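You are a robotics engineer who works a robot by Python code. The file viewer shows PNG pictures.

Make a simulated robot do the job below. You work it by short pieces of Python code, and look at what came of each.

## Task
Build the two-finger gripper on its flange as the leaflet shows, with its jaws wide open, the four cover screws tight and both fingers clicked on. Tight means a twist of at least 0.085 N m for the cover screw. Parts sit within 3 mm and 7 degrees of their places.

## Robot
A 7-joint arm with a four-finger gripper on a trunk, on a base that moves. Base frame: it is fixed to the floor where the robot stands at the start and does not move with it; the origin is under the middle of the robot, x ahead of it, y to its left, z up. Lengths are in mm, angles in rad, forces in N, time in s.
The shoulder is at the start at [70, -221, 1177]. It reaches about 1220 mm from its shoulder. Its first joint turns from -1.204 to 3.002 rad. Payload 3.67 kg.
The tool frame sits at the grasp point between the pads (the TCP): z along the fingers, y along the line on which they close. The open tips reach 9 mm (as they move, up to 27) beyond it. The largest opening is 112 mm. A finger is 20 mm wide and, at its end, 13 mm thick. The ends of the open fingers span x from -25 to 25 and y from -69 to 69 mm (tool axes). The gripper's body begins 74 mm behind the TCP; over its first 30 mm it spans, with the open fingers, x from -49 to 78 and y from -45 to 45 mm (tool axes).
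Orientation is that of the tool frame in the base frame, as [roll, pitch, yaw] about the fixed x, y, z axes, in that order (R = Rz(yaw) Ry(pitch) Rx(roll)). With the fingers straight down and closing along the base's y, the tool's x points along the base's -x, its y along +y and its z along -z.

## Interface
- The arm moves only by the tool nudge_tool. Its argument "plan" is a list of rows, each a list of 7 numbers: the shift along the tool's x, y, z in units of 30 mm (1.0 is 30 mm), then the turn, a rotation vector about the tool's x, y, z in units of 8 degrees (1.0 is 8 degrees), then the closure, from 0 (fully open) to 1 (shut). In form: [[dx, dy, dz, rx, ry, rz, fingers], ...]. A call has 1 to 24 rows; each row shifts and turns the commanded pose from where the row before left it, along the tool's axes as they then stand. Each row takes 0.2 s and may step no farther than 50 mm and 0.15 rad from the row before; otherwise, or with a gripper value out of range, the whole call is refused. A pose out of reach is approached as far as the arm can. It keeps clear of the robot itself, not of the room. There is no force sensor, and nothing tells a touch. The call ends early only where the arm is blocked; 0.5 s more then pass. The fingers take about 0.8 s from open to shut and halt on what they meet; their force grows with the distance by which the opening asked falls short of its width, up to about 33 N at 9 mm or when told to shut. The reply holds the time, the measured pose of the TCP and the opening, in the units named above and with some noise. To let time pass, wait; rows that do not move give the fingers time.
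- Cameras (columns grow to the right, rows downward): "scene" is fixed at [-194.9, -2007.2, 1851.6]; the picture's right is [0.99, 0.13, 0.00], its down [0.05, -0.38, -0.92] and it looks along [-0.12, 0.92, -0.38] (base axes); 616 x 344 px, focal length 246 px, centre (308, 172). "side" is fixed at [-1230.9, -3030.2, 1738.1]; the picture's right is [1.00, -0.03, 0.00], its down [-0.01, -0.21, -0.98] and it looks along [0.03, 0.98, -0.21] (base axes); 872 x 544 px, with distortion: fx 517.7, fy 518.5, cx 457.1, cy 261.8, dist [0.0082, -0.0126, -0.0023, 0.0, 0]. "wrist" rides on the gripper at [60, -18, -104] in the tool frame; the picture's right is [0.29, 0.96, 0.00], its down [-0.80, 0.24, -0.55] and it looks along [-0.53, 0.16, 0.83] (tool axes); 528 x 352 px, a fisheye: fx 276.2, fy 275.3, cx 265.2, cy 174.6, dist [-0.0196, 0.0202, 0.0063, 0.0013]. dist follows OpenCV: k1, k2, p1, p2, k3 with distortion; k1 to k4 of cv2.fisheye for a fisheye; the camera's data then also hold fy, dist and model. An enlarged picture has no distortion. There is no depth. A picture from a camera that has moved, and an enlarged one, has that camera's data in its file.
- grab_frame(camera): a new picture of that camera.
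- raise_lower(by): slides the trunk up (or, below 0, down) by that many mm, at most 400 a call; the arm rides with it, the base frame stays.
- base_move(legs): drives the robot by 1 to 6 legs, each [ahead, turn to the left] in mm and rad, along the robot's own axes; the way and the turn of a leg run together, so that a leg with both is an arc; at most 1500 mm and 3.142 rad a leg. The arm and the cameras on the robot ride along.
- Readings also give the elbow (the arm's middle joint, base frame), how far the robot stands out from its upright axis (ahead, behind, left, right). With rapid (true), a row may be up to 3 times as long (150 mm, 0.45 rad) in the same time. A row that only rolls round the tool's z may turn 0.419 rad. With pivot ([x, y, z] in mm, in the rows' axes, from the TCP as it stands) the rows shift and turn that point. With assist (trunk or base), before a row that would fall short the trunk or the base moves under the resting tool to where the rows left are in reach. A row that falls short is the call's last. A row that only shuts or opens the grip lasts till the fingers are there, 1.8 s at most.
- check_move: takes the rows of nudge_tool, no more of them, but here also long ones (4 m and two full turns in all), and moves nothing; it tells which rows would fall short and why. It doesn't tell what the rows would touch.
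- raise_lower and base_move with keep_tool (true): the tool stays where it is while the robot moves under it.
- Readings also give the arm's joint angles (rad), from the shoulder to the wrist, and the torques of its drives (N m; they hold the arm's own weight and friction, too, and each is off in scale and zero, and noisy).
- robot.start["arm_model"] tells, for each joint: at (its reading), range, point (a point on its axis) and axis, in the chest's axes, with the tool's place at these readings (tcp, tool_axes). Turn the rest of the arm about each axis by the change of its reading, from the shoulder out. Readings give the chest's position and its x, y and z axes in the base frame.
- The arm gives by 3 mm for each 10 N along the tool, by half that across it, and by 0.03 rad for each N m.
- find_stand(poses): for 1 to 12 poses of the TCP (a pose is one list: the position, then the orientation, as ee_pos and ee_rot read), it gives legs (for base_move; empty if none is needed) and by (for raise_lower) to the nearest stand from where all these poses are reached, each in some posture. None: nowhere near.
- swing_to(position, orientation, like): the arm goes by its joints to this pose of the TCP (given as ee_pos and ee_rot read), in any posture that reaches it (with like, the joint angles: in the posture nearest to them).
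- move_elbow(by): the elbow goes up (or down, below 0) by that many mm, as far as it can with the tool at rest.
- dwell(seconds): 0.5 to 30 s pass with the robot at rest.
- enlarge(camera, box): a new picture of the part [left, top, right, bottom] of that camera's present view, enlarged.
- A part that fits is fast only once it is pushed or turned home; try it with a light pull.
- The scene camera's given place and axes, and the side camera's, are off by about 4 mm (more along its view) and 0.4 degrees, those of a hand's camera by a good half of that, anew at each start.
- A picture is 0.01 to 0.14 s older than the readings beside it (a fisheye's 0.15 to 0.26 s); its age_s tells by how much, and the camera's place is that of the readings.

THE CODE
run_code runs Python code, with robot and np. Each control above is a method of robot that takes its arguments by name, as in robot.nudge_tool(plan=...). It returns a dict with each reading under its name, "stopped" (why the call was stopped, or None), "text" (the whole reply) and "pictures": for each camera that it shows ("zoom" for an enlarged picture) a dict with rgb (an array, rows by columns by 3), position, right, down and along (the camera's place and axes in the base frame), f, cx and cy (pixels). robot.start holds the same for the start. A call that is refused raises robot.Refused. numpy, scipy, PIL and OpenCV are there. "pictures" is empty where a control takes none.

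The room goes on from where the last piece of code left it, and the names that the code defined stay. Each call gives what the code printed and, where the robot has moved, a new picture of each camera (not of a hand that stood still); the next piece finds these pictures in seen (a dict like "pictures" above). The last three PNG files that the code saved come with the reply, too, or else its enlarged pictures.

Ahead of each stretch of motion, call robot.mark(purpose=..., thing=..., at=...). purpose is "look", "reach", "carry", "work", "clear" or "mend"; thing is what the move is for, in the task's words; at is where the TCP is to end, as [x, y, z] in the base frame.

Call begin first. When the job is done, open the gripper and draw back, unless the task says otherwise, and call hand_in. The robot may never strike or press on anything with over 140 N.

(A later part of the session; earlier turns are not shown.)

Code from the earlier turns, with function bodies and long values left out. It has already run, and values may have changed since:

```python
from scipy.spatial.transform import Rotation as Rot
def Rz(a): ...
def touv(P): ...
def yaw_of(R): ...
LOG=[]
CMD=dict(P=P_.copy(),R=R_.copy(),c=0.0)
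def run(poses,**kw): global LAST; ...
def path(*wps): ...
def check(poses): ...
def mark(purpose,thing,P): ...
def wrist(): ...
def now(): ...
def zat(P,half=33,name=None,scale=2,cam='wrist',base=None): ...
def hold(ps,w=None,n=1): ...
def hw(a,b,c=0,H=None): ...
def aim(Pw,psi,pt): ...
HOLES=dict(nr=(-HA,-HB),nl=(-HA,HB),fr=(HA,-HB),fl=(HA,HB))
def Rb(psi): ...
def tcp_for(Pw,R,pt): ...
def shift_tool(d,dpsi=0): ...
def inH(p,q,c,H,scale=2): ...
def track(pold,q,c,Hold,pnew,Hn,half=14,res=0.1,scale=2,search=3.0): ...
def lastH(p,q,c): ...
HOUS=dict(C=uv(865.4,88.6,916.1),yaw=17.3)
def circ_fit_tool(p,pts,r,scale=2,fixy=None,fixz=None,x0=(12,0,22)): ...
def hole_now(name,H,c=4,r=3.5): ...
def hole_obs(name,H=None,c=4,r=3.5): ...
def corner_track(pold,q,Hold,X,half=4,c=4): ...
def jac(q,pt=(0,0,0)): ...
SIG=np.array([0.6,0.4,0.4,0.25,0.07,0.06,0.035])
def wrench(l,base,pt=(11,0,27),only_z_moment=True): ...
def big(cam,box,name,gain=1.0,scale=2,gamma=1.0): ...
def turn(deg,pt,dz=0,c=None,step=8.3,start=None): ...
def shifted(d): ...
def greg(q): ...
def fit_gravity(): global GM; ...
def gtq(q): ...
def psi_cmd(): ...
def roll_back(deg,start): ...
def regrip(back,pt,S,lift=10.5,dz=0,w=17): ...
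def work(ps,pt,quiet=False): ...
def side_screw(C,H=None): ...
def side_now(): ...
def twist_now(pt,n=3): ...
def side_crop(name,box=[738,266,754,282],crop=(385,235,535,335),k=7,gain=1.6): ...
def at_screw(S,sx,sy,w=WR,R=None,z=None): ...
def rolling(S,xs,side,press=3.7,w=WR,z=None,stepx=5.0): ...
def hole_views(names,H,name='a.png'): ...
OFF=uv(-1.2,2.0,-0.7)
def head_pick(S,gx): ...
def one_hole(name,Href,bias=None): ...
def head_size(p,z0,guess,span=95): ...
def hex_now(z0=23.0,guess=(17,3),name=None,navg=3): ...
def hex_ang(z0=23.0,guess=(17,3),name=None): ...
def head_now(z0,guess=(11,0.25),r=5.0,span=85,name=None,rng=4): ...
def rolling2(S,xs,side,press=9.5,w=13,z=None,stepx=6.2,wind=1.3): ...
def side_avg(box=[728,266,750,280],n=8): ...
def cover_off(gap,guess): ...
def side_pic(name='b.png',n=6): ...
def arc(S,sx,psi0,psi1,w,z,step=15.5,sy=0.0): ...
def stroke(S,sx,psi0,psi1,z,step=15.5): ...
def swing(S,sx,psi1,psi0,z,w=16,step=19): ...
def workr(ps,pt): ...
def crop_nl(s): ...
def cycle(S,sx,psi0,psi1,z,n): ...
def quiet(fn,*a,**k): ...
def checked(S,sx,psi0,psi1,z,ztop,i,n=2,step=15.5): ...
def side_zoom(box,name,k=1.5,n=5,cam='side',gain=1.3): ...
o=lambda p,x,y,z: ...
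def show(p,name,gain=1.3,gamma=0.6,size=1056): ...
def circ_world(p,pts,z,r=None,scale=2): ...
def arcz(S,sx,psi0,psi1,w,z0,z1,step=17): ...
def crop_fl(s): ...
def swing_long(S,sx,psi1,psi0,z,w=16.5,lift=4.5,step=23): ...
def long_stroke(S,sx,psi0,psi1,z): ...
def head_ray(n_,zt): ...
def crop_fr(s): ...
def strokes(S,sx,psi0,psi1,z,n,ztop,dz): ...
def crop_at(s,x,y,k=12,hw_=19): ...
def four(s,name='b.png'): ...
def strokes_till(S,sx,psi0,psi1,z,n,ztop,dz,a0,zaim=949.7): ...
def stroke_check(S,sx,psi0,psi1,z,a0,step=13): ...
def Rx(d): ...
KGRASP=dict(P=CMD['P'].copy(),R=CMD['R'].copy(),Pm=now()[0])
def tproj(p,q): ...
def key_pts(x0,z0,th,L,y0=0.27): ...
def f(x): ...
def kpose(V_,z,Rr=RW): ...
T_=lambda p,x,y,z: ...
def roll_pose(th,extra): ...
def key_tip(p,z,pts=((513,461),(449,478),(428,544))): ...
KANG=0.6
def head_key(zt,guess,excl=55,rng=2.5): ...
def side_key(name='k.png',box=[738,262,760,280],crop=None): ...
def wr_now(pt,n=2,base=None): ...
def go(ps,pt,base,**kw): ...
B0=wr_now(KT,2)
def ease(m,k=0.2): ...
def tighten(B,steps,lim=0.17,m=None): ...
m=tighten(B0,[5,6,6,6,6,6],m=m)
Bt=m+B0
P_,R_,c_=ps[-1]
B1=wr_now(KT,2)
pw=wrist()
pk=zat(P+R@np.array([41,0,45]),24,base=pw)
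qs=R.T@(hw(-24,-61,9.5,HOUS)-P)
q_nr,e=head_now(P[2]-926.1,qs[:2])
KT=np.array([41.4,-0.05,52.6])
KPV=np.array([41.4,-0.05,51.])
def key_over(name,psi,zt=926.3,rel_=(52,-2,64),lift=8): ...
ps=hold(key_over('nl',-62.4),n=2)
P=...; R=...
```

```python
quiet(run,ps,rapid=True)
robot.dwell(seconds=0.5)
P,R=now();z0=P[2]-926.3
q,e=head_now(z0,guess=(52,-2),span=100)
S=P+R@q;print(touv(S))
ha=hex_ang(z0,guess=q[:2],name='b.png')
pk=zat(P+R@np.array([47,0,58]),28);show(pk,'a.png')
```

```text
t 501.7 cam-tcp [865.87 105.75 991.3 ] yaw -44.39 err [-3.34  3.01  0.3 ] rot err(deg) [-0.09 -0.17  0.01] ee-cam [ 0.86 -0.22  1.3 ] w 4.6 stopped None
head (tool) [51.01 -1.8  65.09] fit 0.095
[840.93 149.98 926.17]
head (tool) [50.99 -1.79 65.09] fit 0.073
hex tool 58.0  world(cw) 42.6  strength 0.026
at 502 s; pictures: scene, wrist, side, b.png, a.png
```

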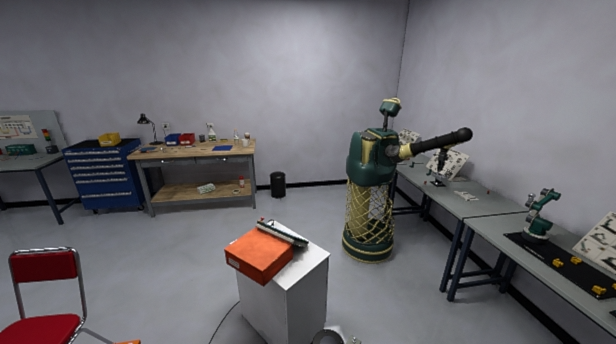

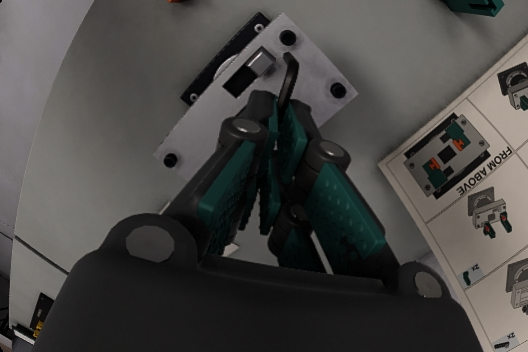

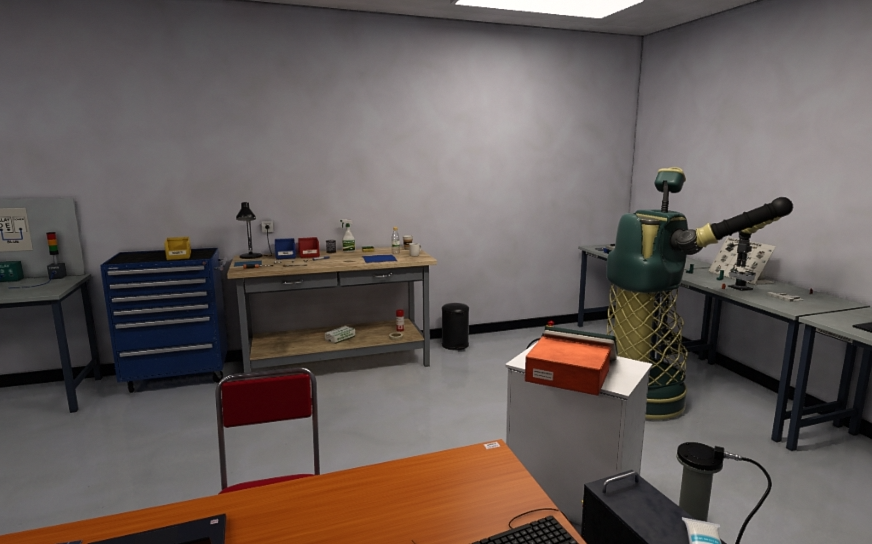

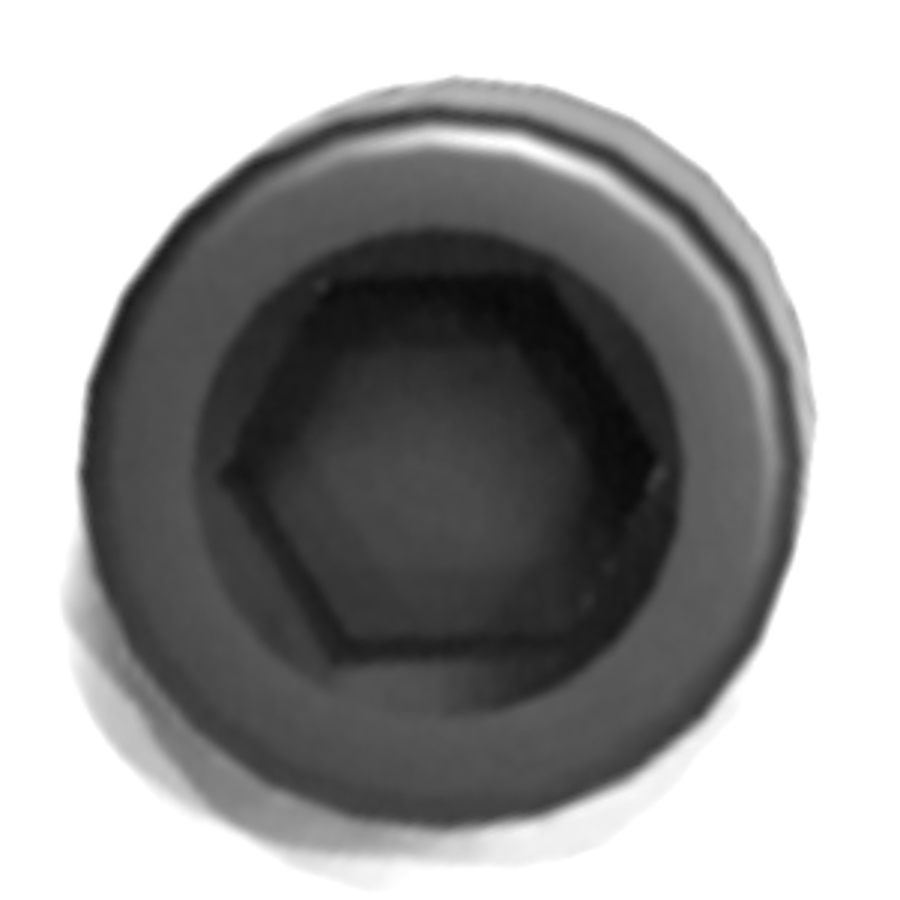

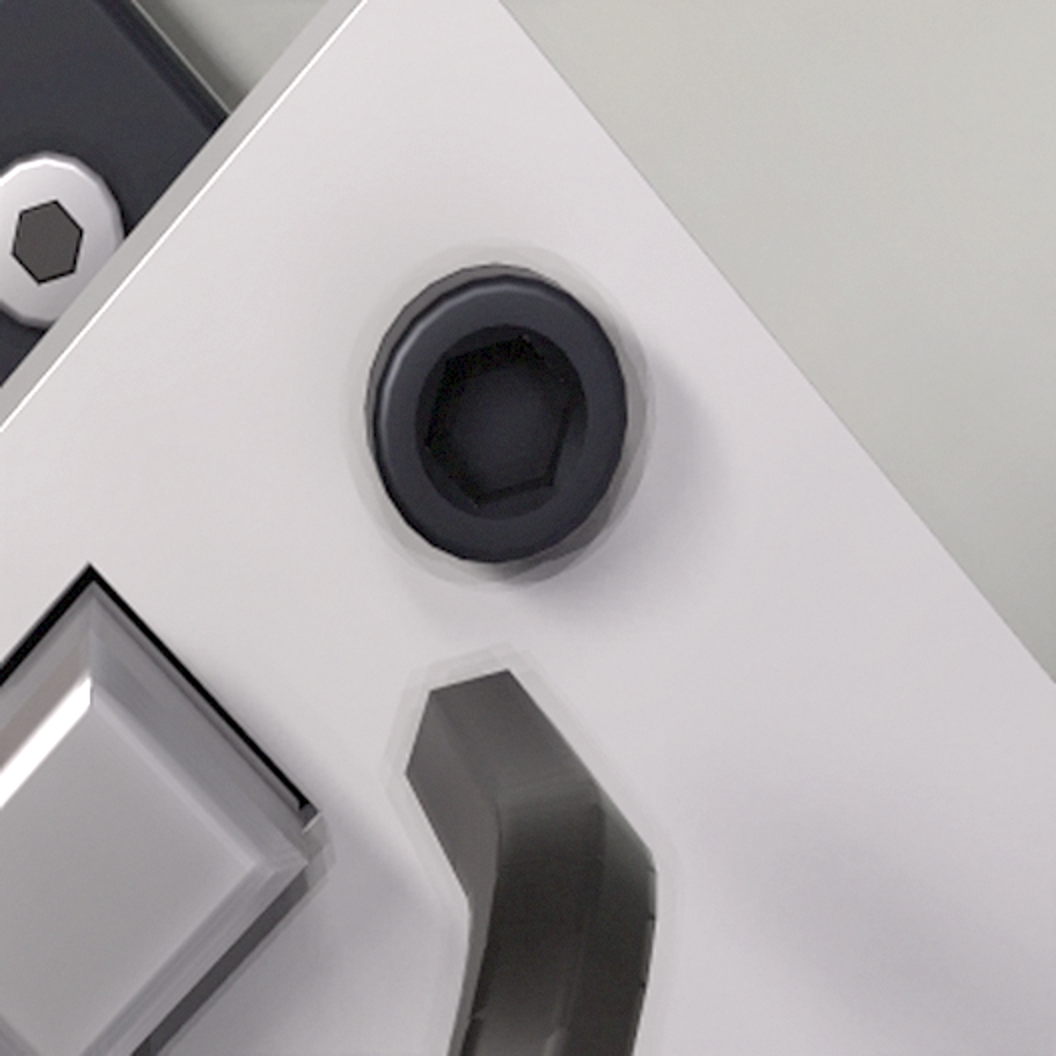

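```python
x=key_tip(pk,52.6,pts=((510,669),(430,690),(405,772)))
KT=np.array([x[0],x[1],52.6]);KPV=np.array([x[0],x[1],51.])
qt=q+[-0.16,0.3,0];S=P+R@qt;print(touv(S))
yw=yaw_of(R)+2.3
tg=aim(np.r_[S[:2],928.3],yw,KT);mark('work','near-left cover screw',tg['P'])
ps=hold(path(dict(P=(CMD['P']+tg['P'])/2+[0,0,1.5],R=tg['R']),dict(P=tg['P'])),n=2)
quiet(run,ps);B0=wr_now(KT,2)
C,pk=head_key(925.6,KT);show(pk,'a.png')
s=side_avg();four(s)
```

```text
52.6 [41.33  0.01] ang 0.5 scale 1.008
[841.26 149.98 926.17]
t 503.1 cam-tcp [861.97 114.69 981.03] yaw -42.31 err [-3.    3.44  0.42] rot err(deg) [-0.04 -0.13 -0.21] ee-cam [ 0.84 -0.52  0.67] w 4.6 stopped None
   F [ 0.3 -0.1  0.4] twist 0.019
head under key [41.11  0.48 55.64] r 4.80 fit 0.091 off [-0.22  0.47]
at 504 s; pictures: scene, wrist, side, a.png, b.png
```

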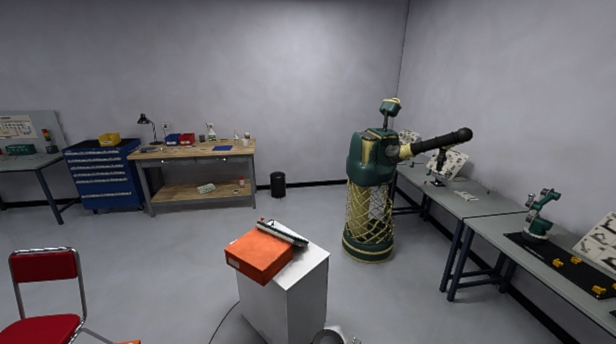

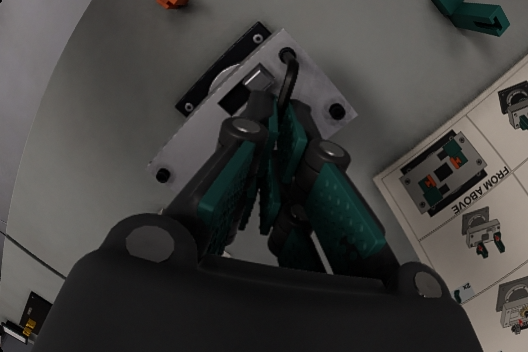

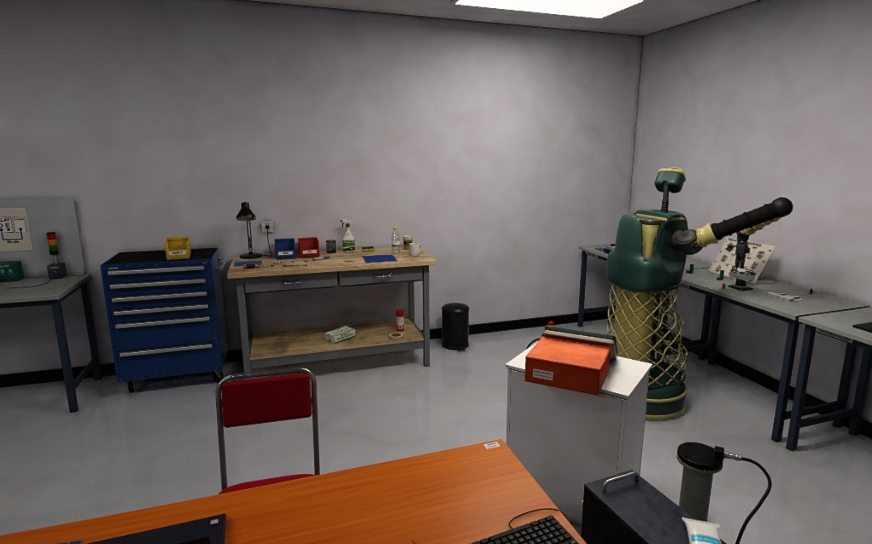

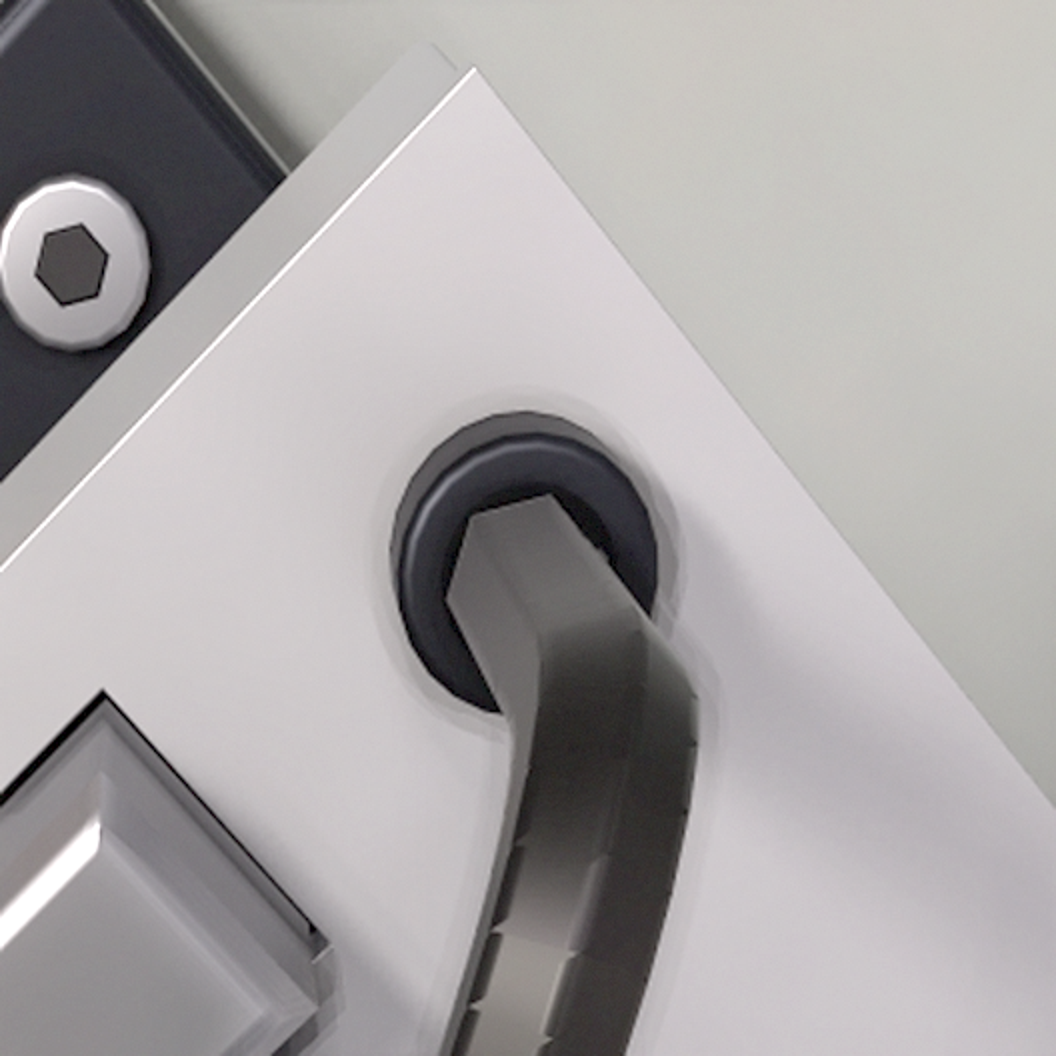

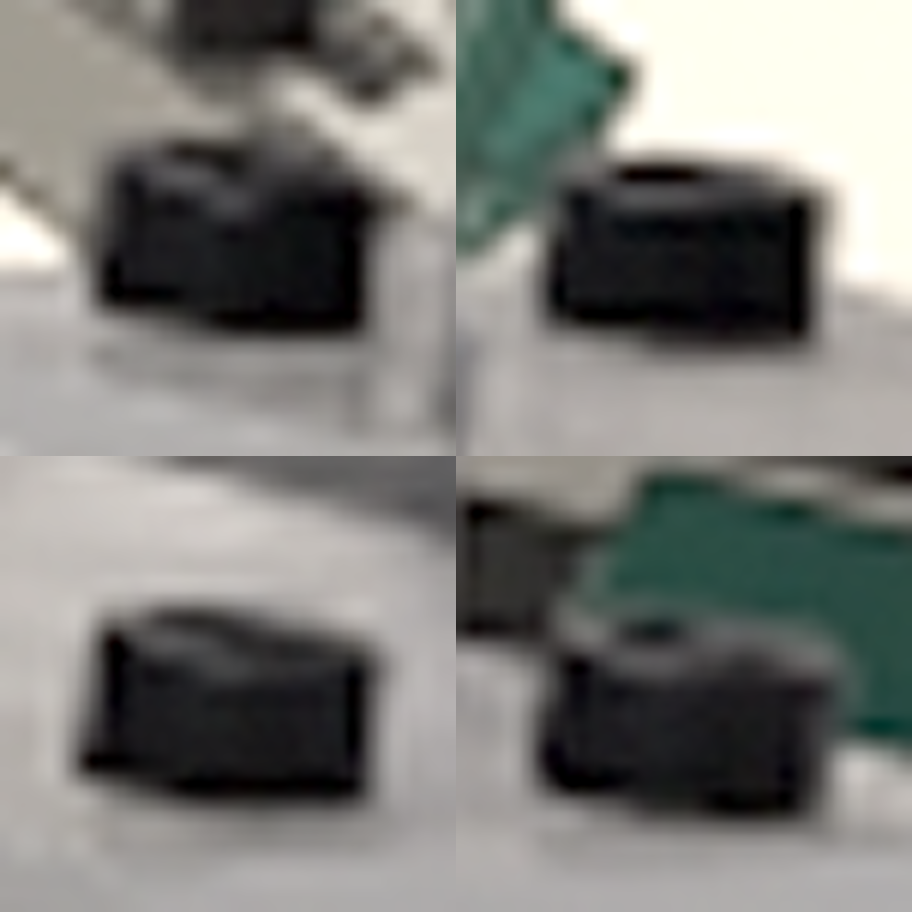

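```python
t1=shift_tool([-0.22,0.42,0.8],0.2)
ps=path(dict(P=t1['P'],R=t1['R']),dict(P=t1['P']-[0,0,3.6],step=1.8,ease=False))
m=go(hold(ps),KT,B0)
P,R=now();pk=zat(P+R@KT,24);show(pk,'a.png')
```

```text
t 505.0 z 975.8 psi -59.8 w 4.6 F [ 0.5 -0.4 -0.4] twist -0.018
at 505 s; pictures: scene, wrist, side, a.png
```

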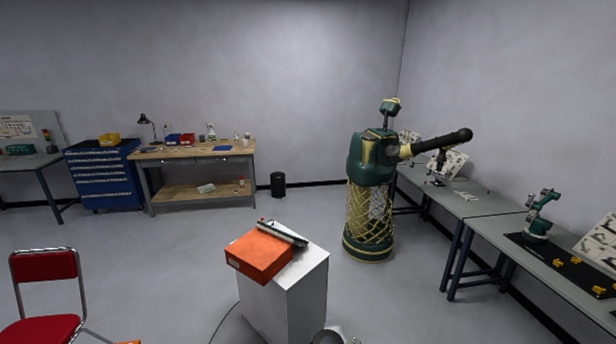

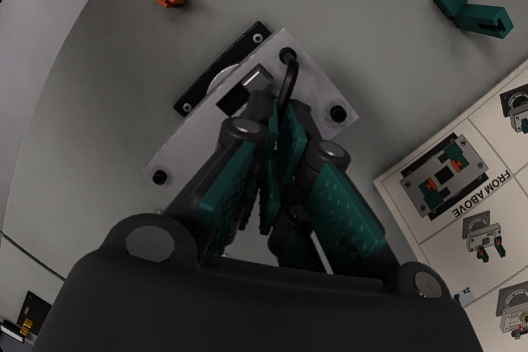

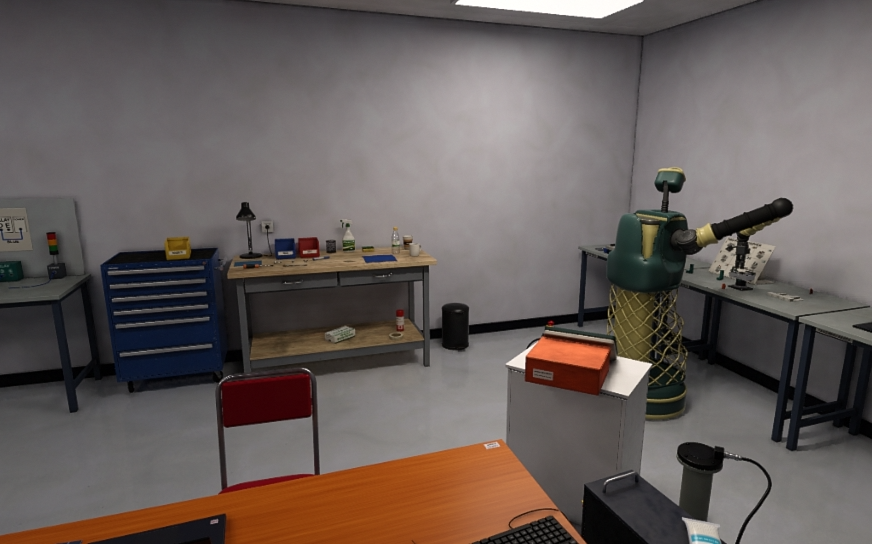

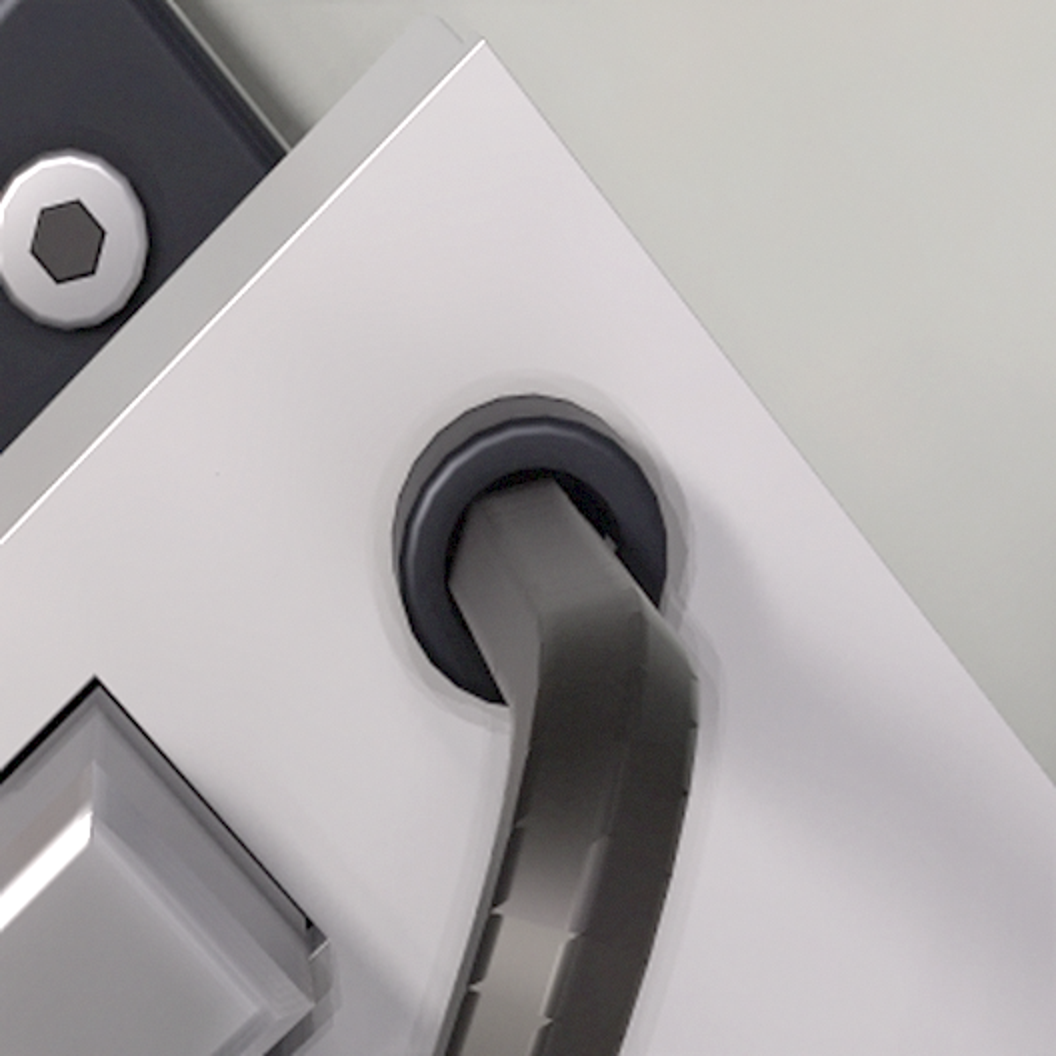

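```python
m=go(hold(turn(24,KPV,dz=-1.2)),KT,B0)
m=tighten(B0,[24,16,16,16],lim=0.13,m=m)
P,R=now();pk=zat(P+R@KT,24);show(pk,'a.png')
```

```text
t 506.0 z 976.2 psi -84.1 w 4.6 F [ 0.5  0.5 -1.2] twist -0.006
t 507.0 z 976.0 psi -107.8 w 4.6 F [-0.3  1.7 -1.2] twist -0.070
t 507.7 z 976.2 psi -124.1 w 4.6 F [ 1.6  0.3 -0.6] twist -0.110
t 508.4 z 974.9 psi -140.1 w 4.6 F [ 1.8  1.6 -0.4] twist -0.134
t 509.4 z 975.4 psi -155.9 w 4.6 F [ 0.1 -1.4  2.2] twist 0.080
turned 72 twist 0.080
at 509 s; pictures: scene, wrist, side, a.png
```

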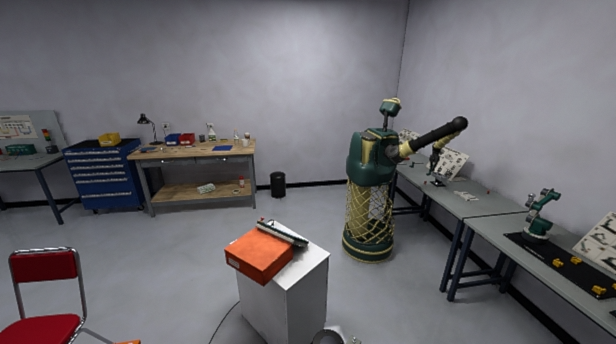

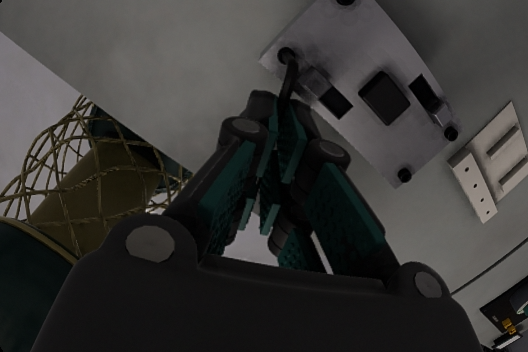

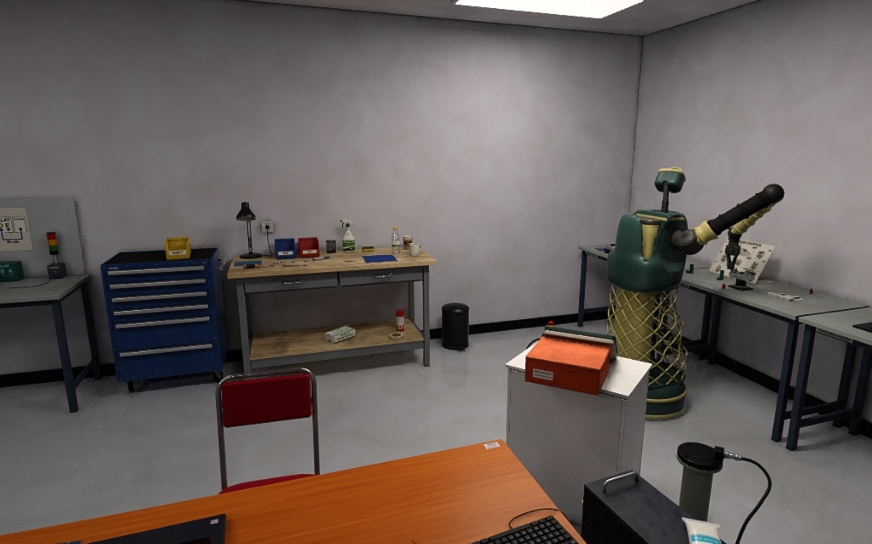

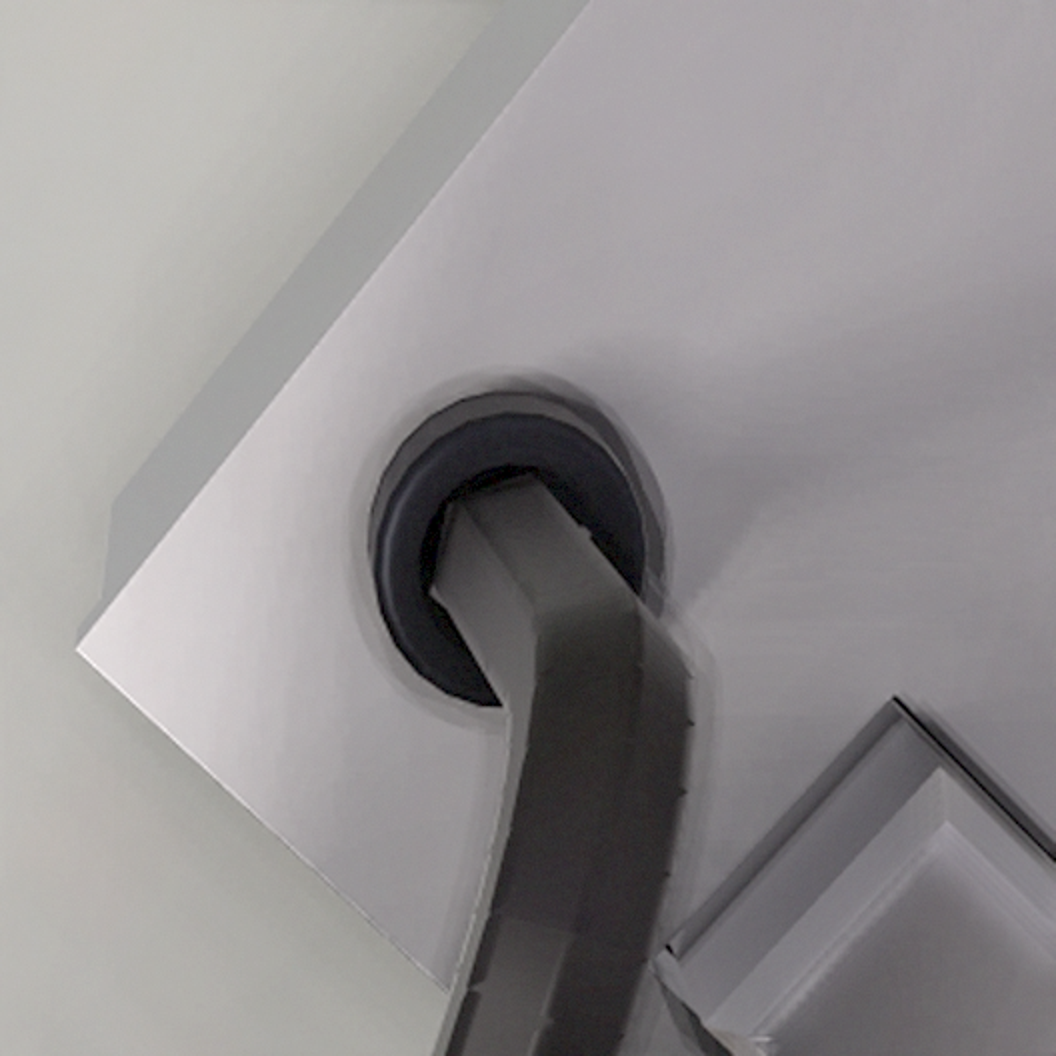

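```python
print(SIG)
for l in LOG[-8:]:
    print(l['t'],l['q'],(l['tq']-gtq(l['q'])).round(3),touv(l['P']-l['cP']),'yaw err %.2f'%(yaw_of(l['R'])-yaw_of(l['cR'])))
def raw_now(n=4):
    d=[]
    for i in range(n):
        r=robot.dwell(seconds=0.5);q=np.array(r['joint angles']);d.append(np.array(r['joint torques'])-gtq(q))
    d=np.array(d);print('raw',d.mean(0).round(3),'sd',d.std(0).round(3))
    F,M,_=wrench(dict(q=q,tq=d.mean(0)),0*q,KT);return np.r_[F,M],d.mean(0)
m,d=raw_now(3);print((m-B0).round(3))
show(pk,'a.png',size=300)
```

```text
[0.6  0.4  0.4  0.25 0.07 0.06 0.04]
501.7 [ 2.28  0.74  0.81  2.17  1.88  1.11 -0.86] [ 0.25  0.74 -0.16  0.04  0.   -0.13  0.01] [-3.34  3.01  0.3 ] yaw err 0.01
503.1 [ 2.26  0.73  0.81  2.19  1.86  1.09 -0.87] [ 0.12  0.6   0.47 -0.01 -0.04 -0.06 -0.01] [-3.    3.44  0.42] yaw err -0.21
505.0 [ 2.25  0.72  0.81  2.18  1.85  1.09 -0.88] [-0.82  1.12  0.1  -0.7  -0.17  0.04  0.01] [-2.78  3.31 -0.46] yaw err 0.07
506.0 [ 2.3   0.72  0.75  2.22  1.86  1.05 -0.44] [-0.22  1.07  0.04 -0.1  -0.19 -0.19  0.05] [-2.98  2.39  1.16] yaw err -0.22
507.0 [ 2.34  0.7   0.7   2.26  1.87  1.   -0.01] [-1.13  0.46  0.45  0.02  0.12 -0.41 -0.08] [-2.06  2.12  0.96] yaw err 0.10
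507.7 [2.37 0.67 0.68 2.28 1.89 0.97 0.29] [-0.51 -0.12  0.51 -1.58 -0.34 -0.2  -0.05] [-2.44  1.97  1.2 ] yaw err -0.20
508.4 [2.4  0.63 0.65 2.3  1.9  0.93 0.58] [ 0.73 -0.53  0.81 -1.23 -0.4  -0.56 -0.11] [-1.57  2.69 -0.07] yaw err -0.16
509.4 [2.42 0.59 0.63 2.31 1.93 0.88 0.87] [ 0.88 -1.24  0.9  -0.97 -0.15  0.34  0.18] [-2.21  2.01  0.42] yaw err 0.00
raw [ 1.68 -1.22  0.78 -0.78 -0.12  0.24  0.06] sd [0.09 0.09 0.04 0.05 0.09 0.05 0.05]
[-0.25 -1.08  2.74 -0.01]
at 511 s; pictures: scene, wrist, side, a.png
```

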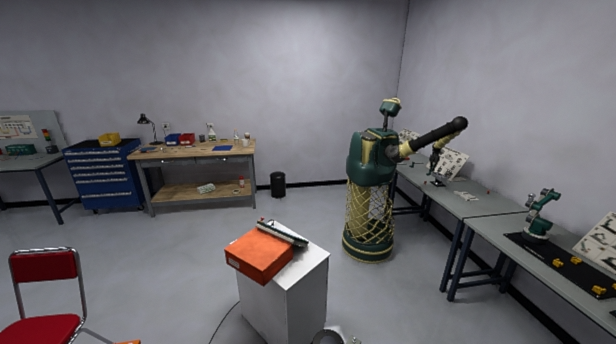

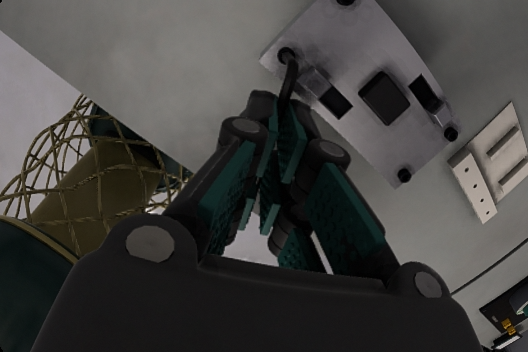

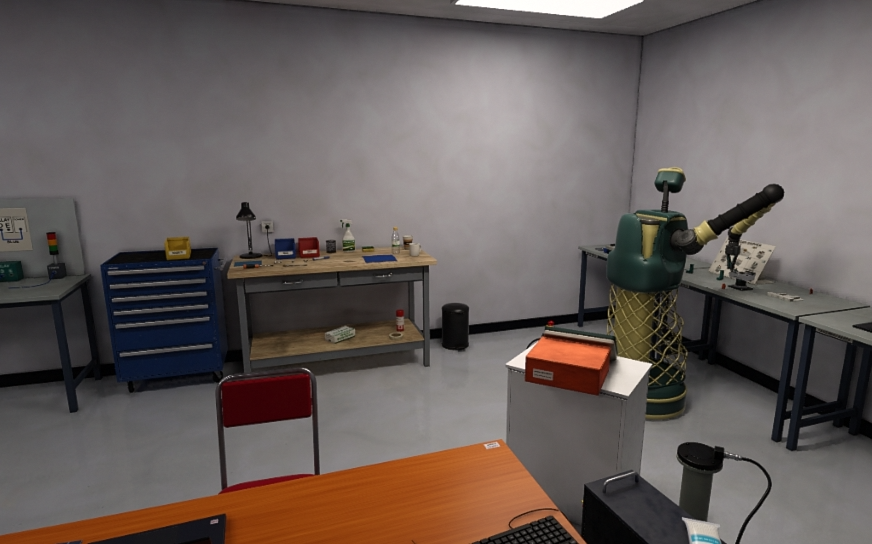

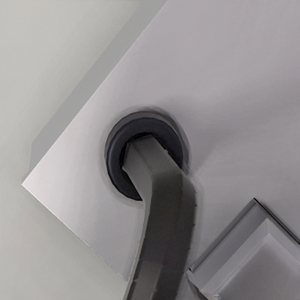

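```python
def step_turn(dg,m,B,n=2):
    m1=go(hold(turn(dg,KPV,start=ease(m))),KT,B)
    m2,d=raw_now(n);m=(m1+n*(m2-B))/(n+1);print('   mean F',m[:3].round(1),'twist %.3f'%m[3]);return m
m=m-B0
for dg in (24,24):
    m=step_turn(dg,m,B0)
    if m[3]>0.14: break
P,R=now();pk=zat(P+R@KT,24);show(pk,'a.png')
s=side_avg();four(s)
```

```text
t 511.8 z 975.9 psi -180.2 w 4.6 F [3.9 0.1 1.8] twist -0.015
raw [ 1.15 -1.2   1.33 -3.43 -0.82 -0.37 -0.02] sd [0.01 0.17 0.1  0.05 0.05 0.03 0.01]
   mean F [3.9 0.3 1.3] twist -0.021
t 513.8 z 976.3 psi 156.0 w 4.6 F [0.9 0.2 3.2] twist 0.035
raw [ 0.62 -0.98  0.9  -1.74 -0.18  0.13  0.06] sd [0.12 0.03 0.01 0.04 0.04 0.   0.01]
   mean F [ 0.8 -0.3  2.6] twist 0.044
at 515 s; pictures: scene, wrist, side, a.png, b.png
```

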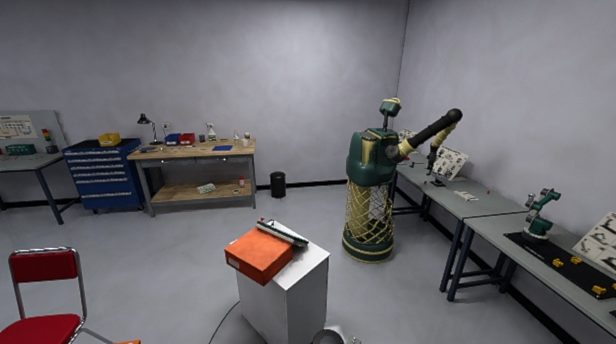

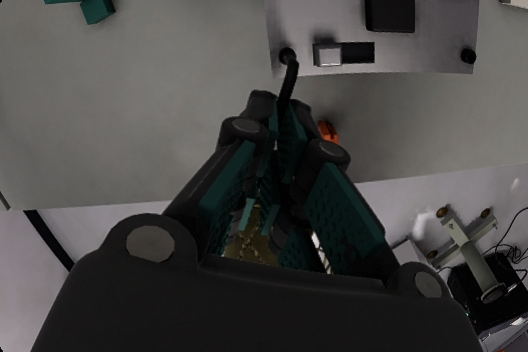

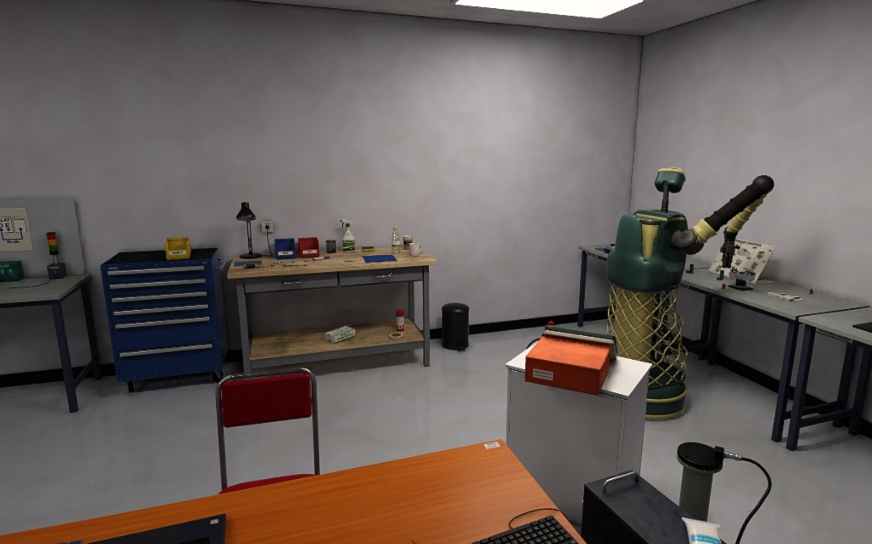

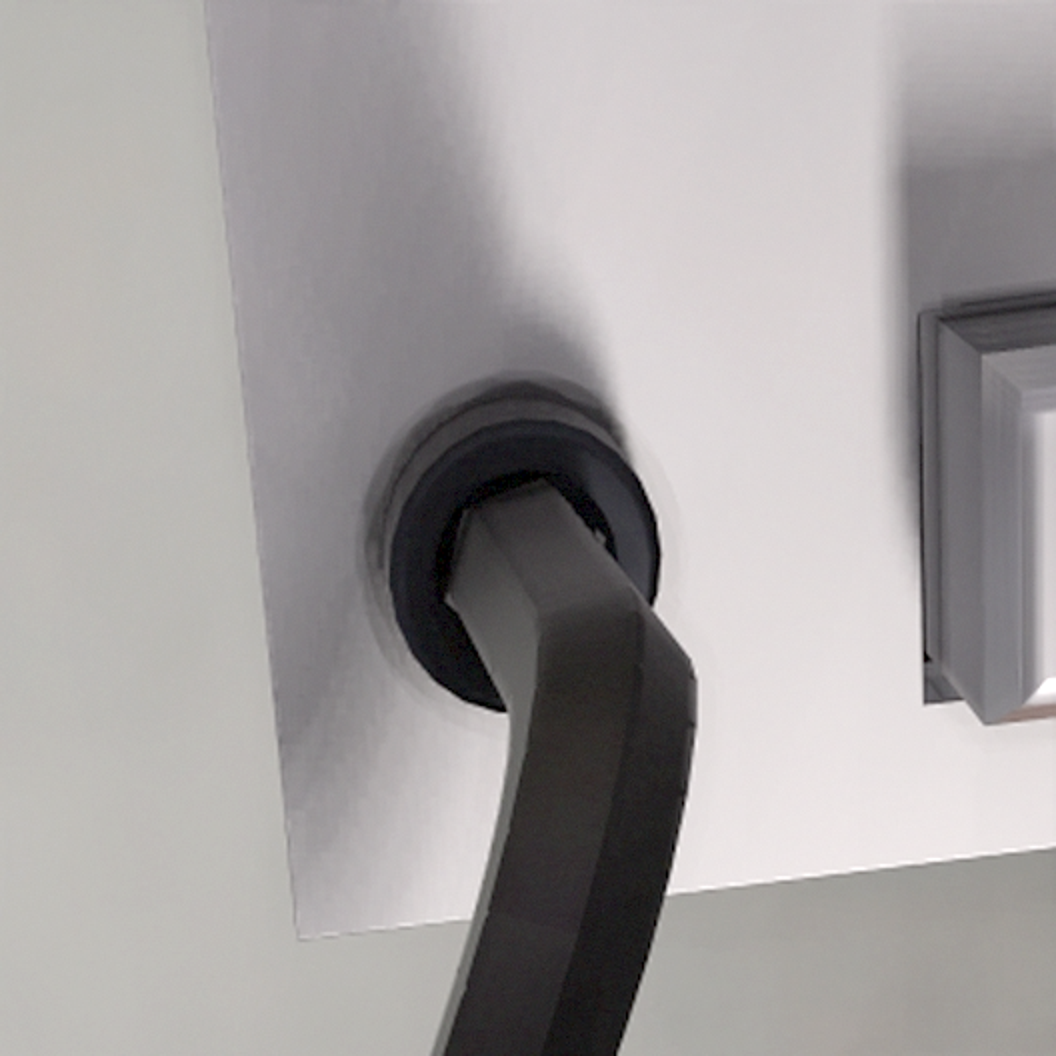

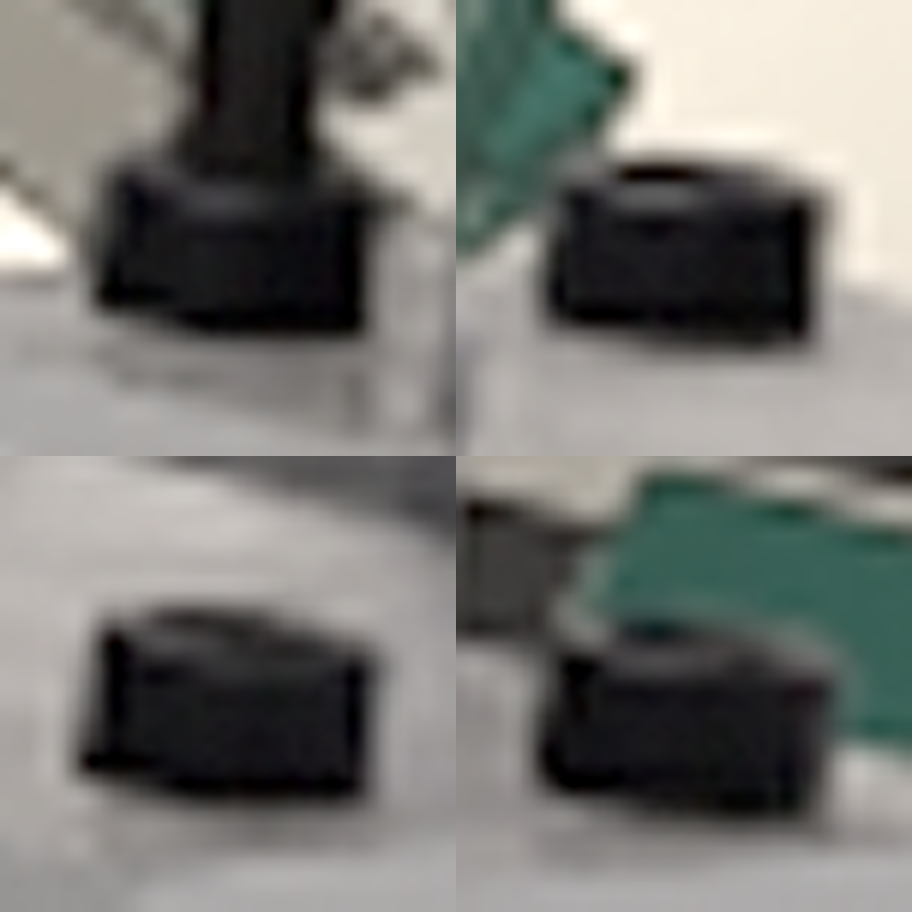

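```python
for dg in (20,16):
    m=step_turn(dg,m,B0,3)
    if m[3]>0.15: break
P,R=now();pk=zat(P+R@KT,24);show(pk,'a.png')
check(turn(24,KPV))
```

```text
t 515.7 z 975.0 psi 136.5 w 4.6 F [ 2.6 -1.9  4.1] twist 0.059
raw [ 1.9  -0.44 -0.1  -2.84 -0.68  0.34  0.11] sd [0.36 0.37 0.14 0.21 0.05 0.06 0.02]
   mean F [ 2.8 -2.1  3.1] twist 0.094
t 518.1 z 975.2 psi 120.5 w 4.6 F [0.3 0.1 7.7] twist 0.157
raw [ 3.05  0.47  1.46 -2.05 -0.11  0.24  0.14] sd [0.24 0.17 0.11 0.08 0.03 0.06 0.01]
   mean F [ 0.2 -0.2  7.1] twist 0.134
every row is in reach
at 520 s; pictures: scene, wrist, side, a.png
```

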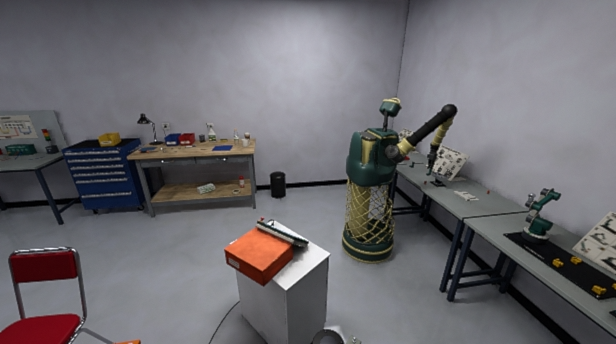

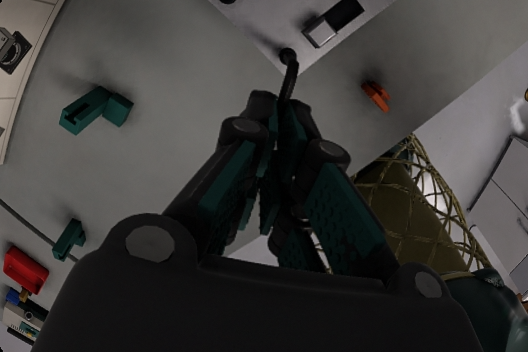

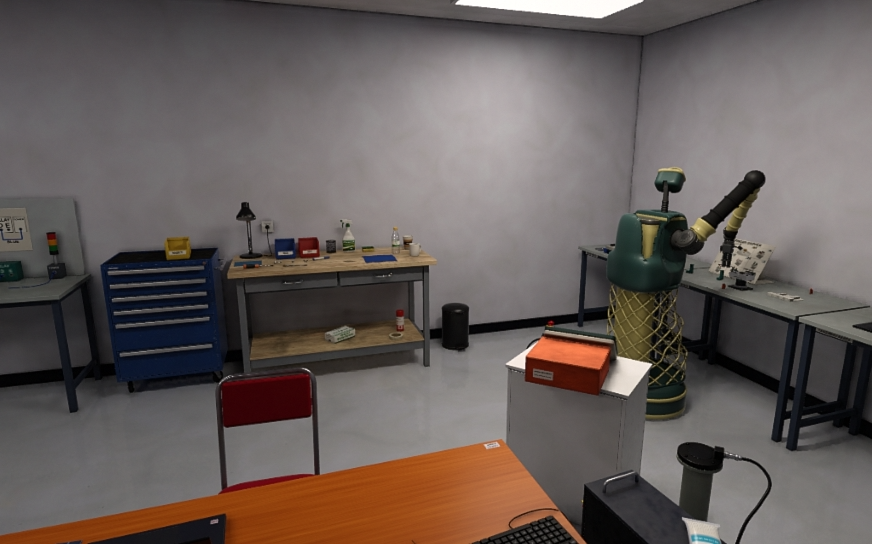

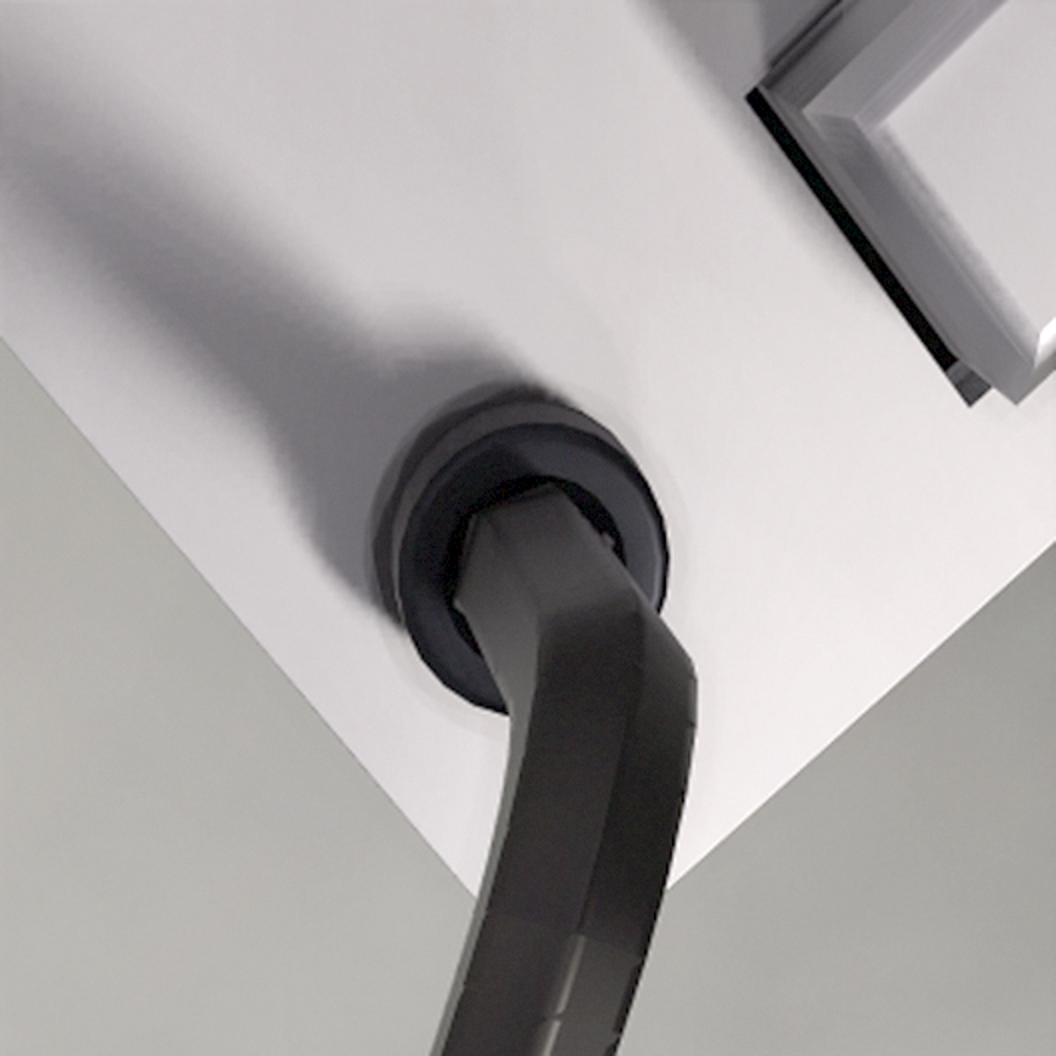

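```python
m=step_turn(20,m,B0,4);m_nl=m.copy()
P,R=now();pk=zat(P+R@KT,24);show(pk,'a.png')
```

```text
t 520.7 z 975.2 psi 100.5 w 4.6 F [-0.3 -4.1  6.7] twist 0.213
raw [ 2.85  2.64 -0.11 -1.15 -0.13  1.02  0.26] sd [0.11 0.05 0.1  0.09 0.02 0.02 0.03]
   mean F [-0.5 -3.2  7.2] twist 0.206
at 523 s; pictures: scene, wrist, side, a.png
```

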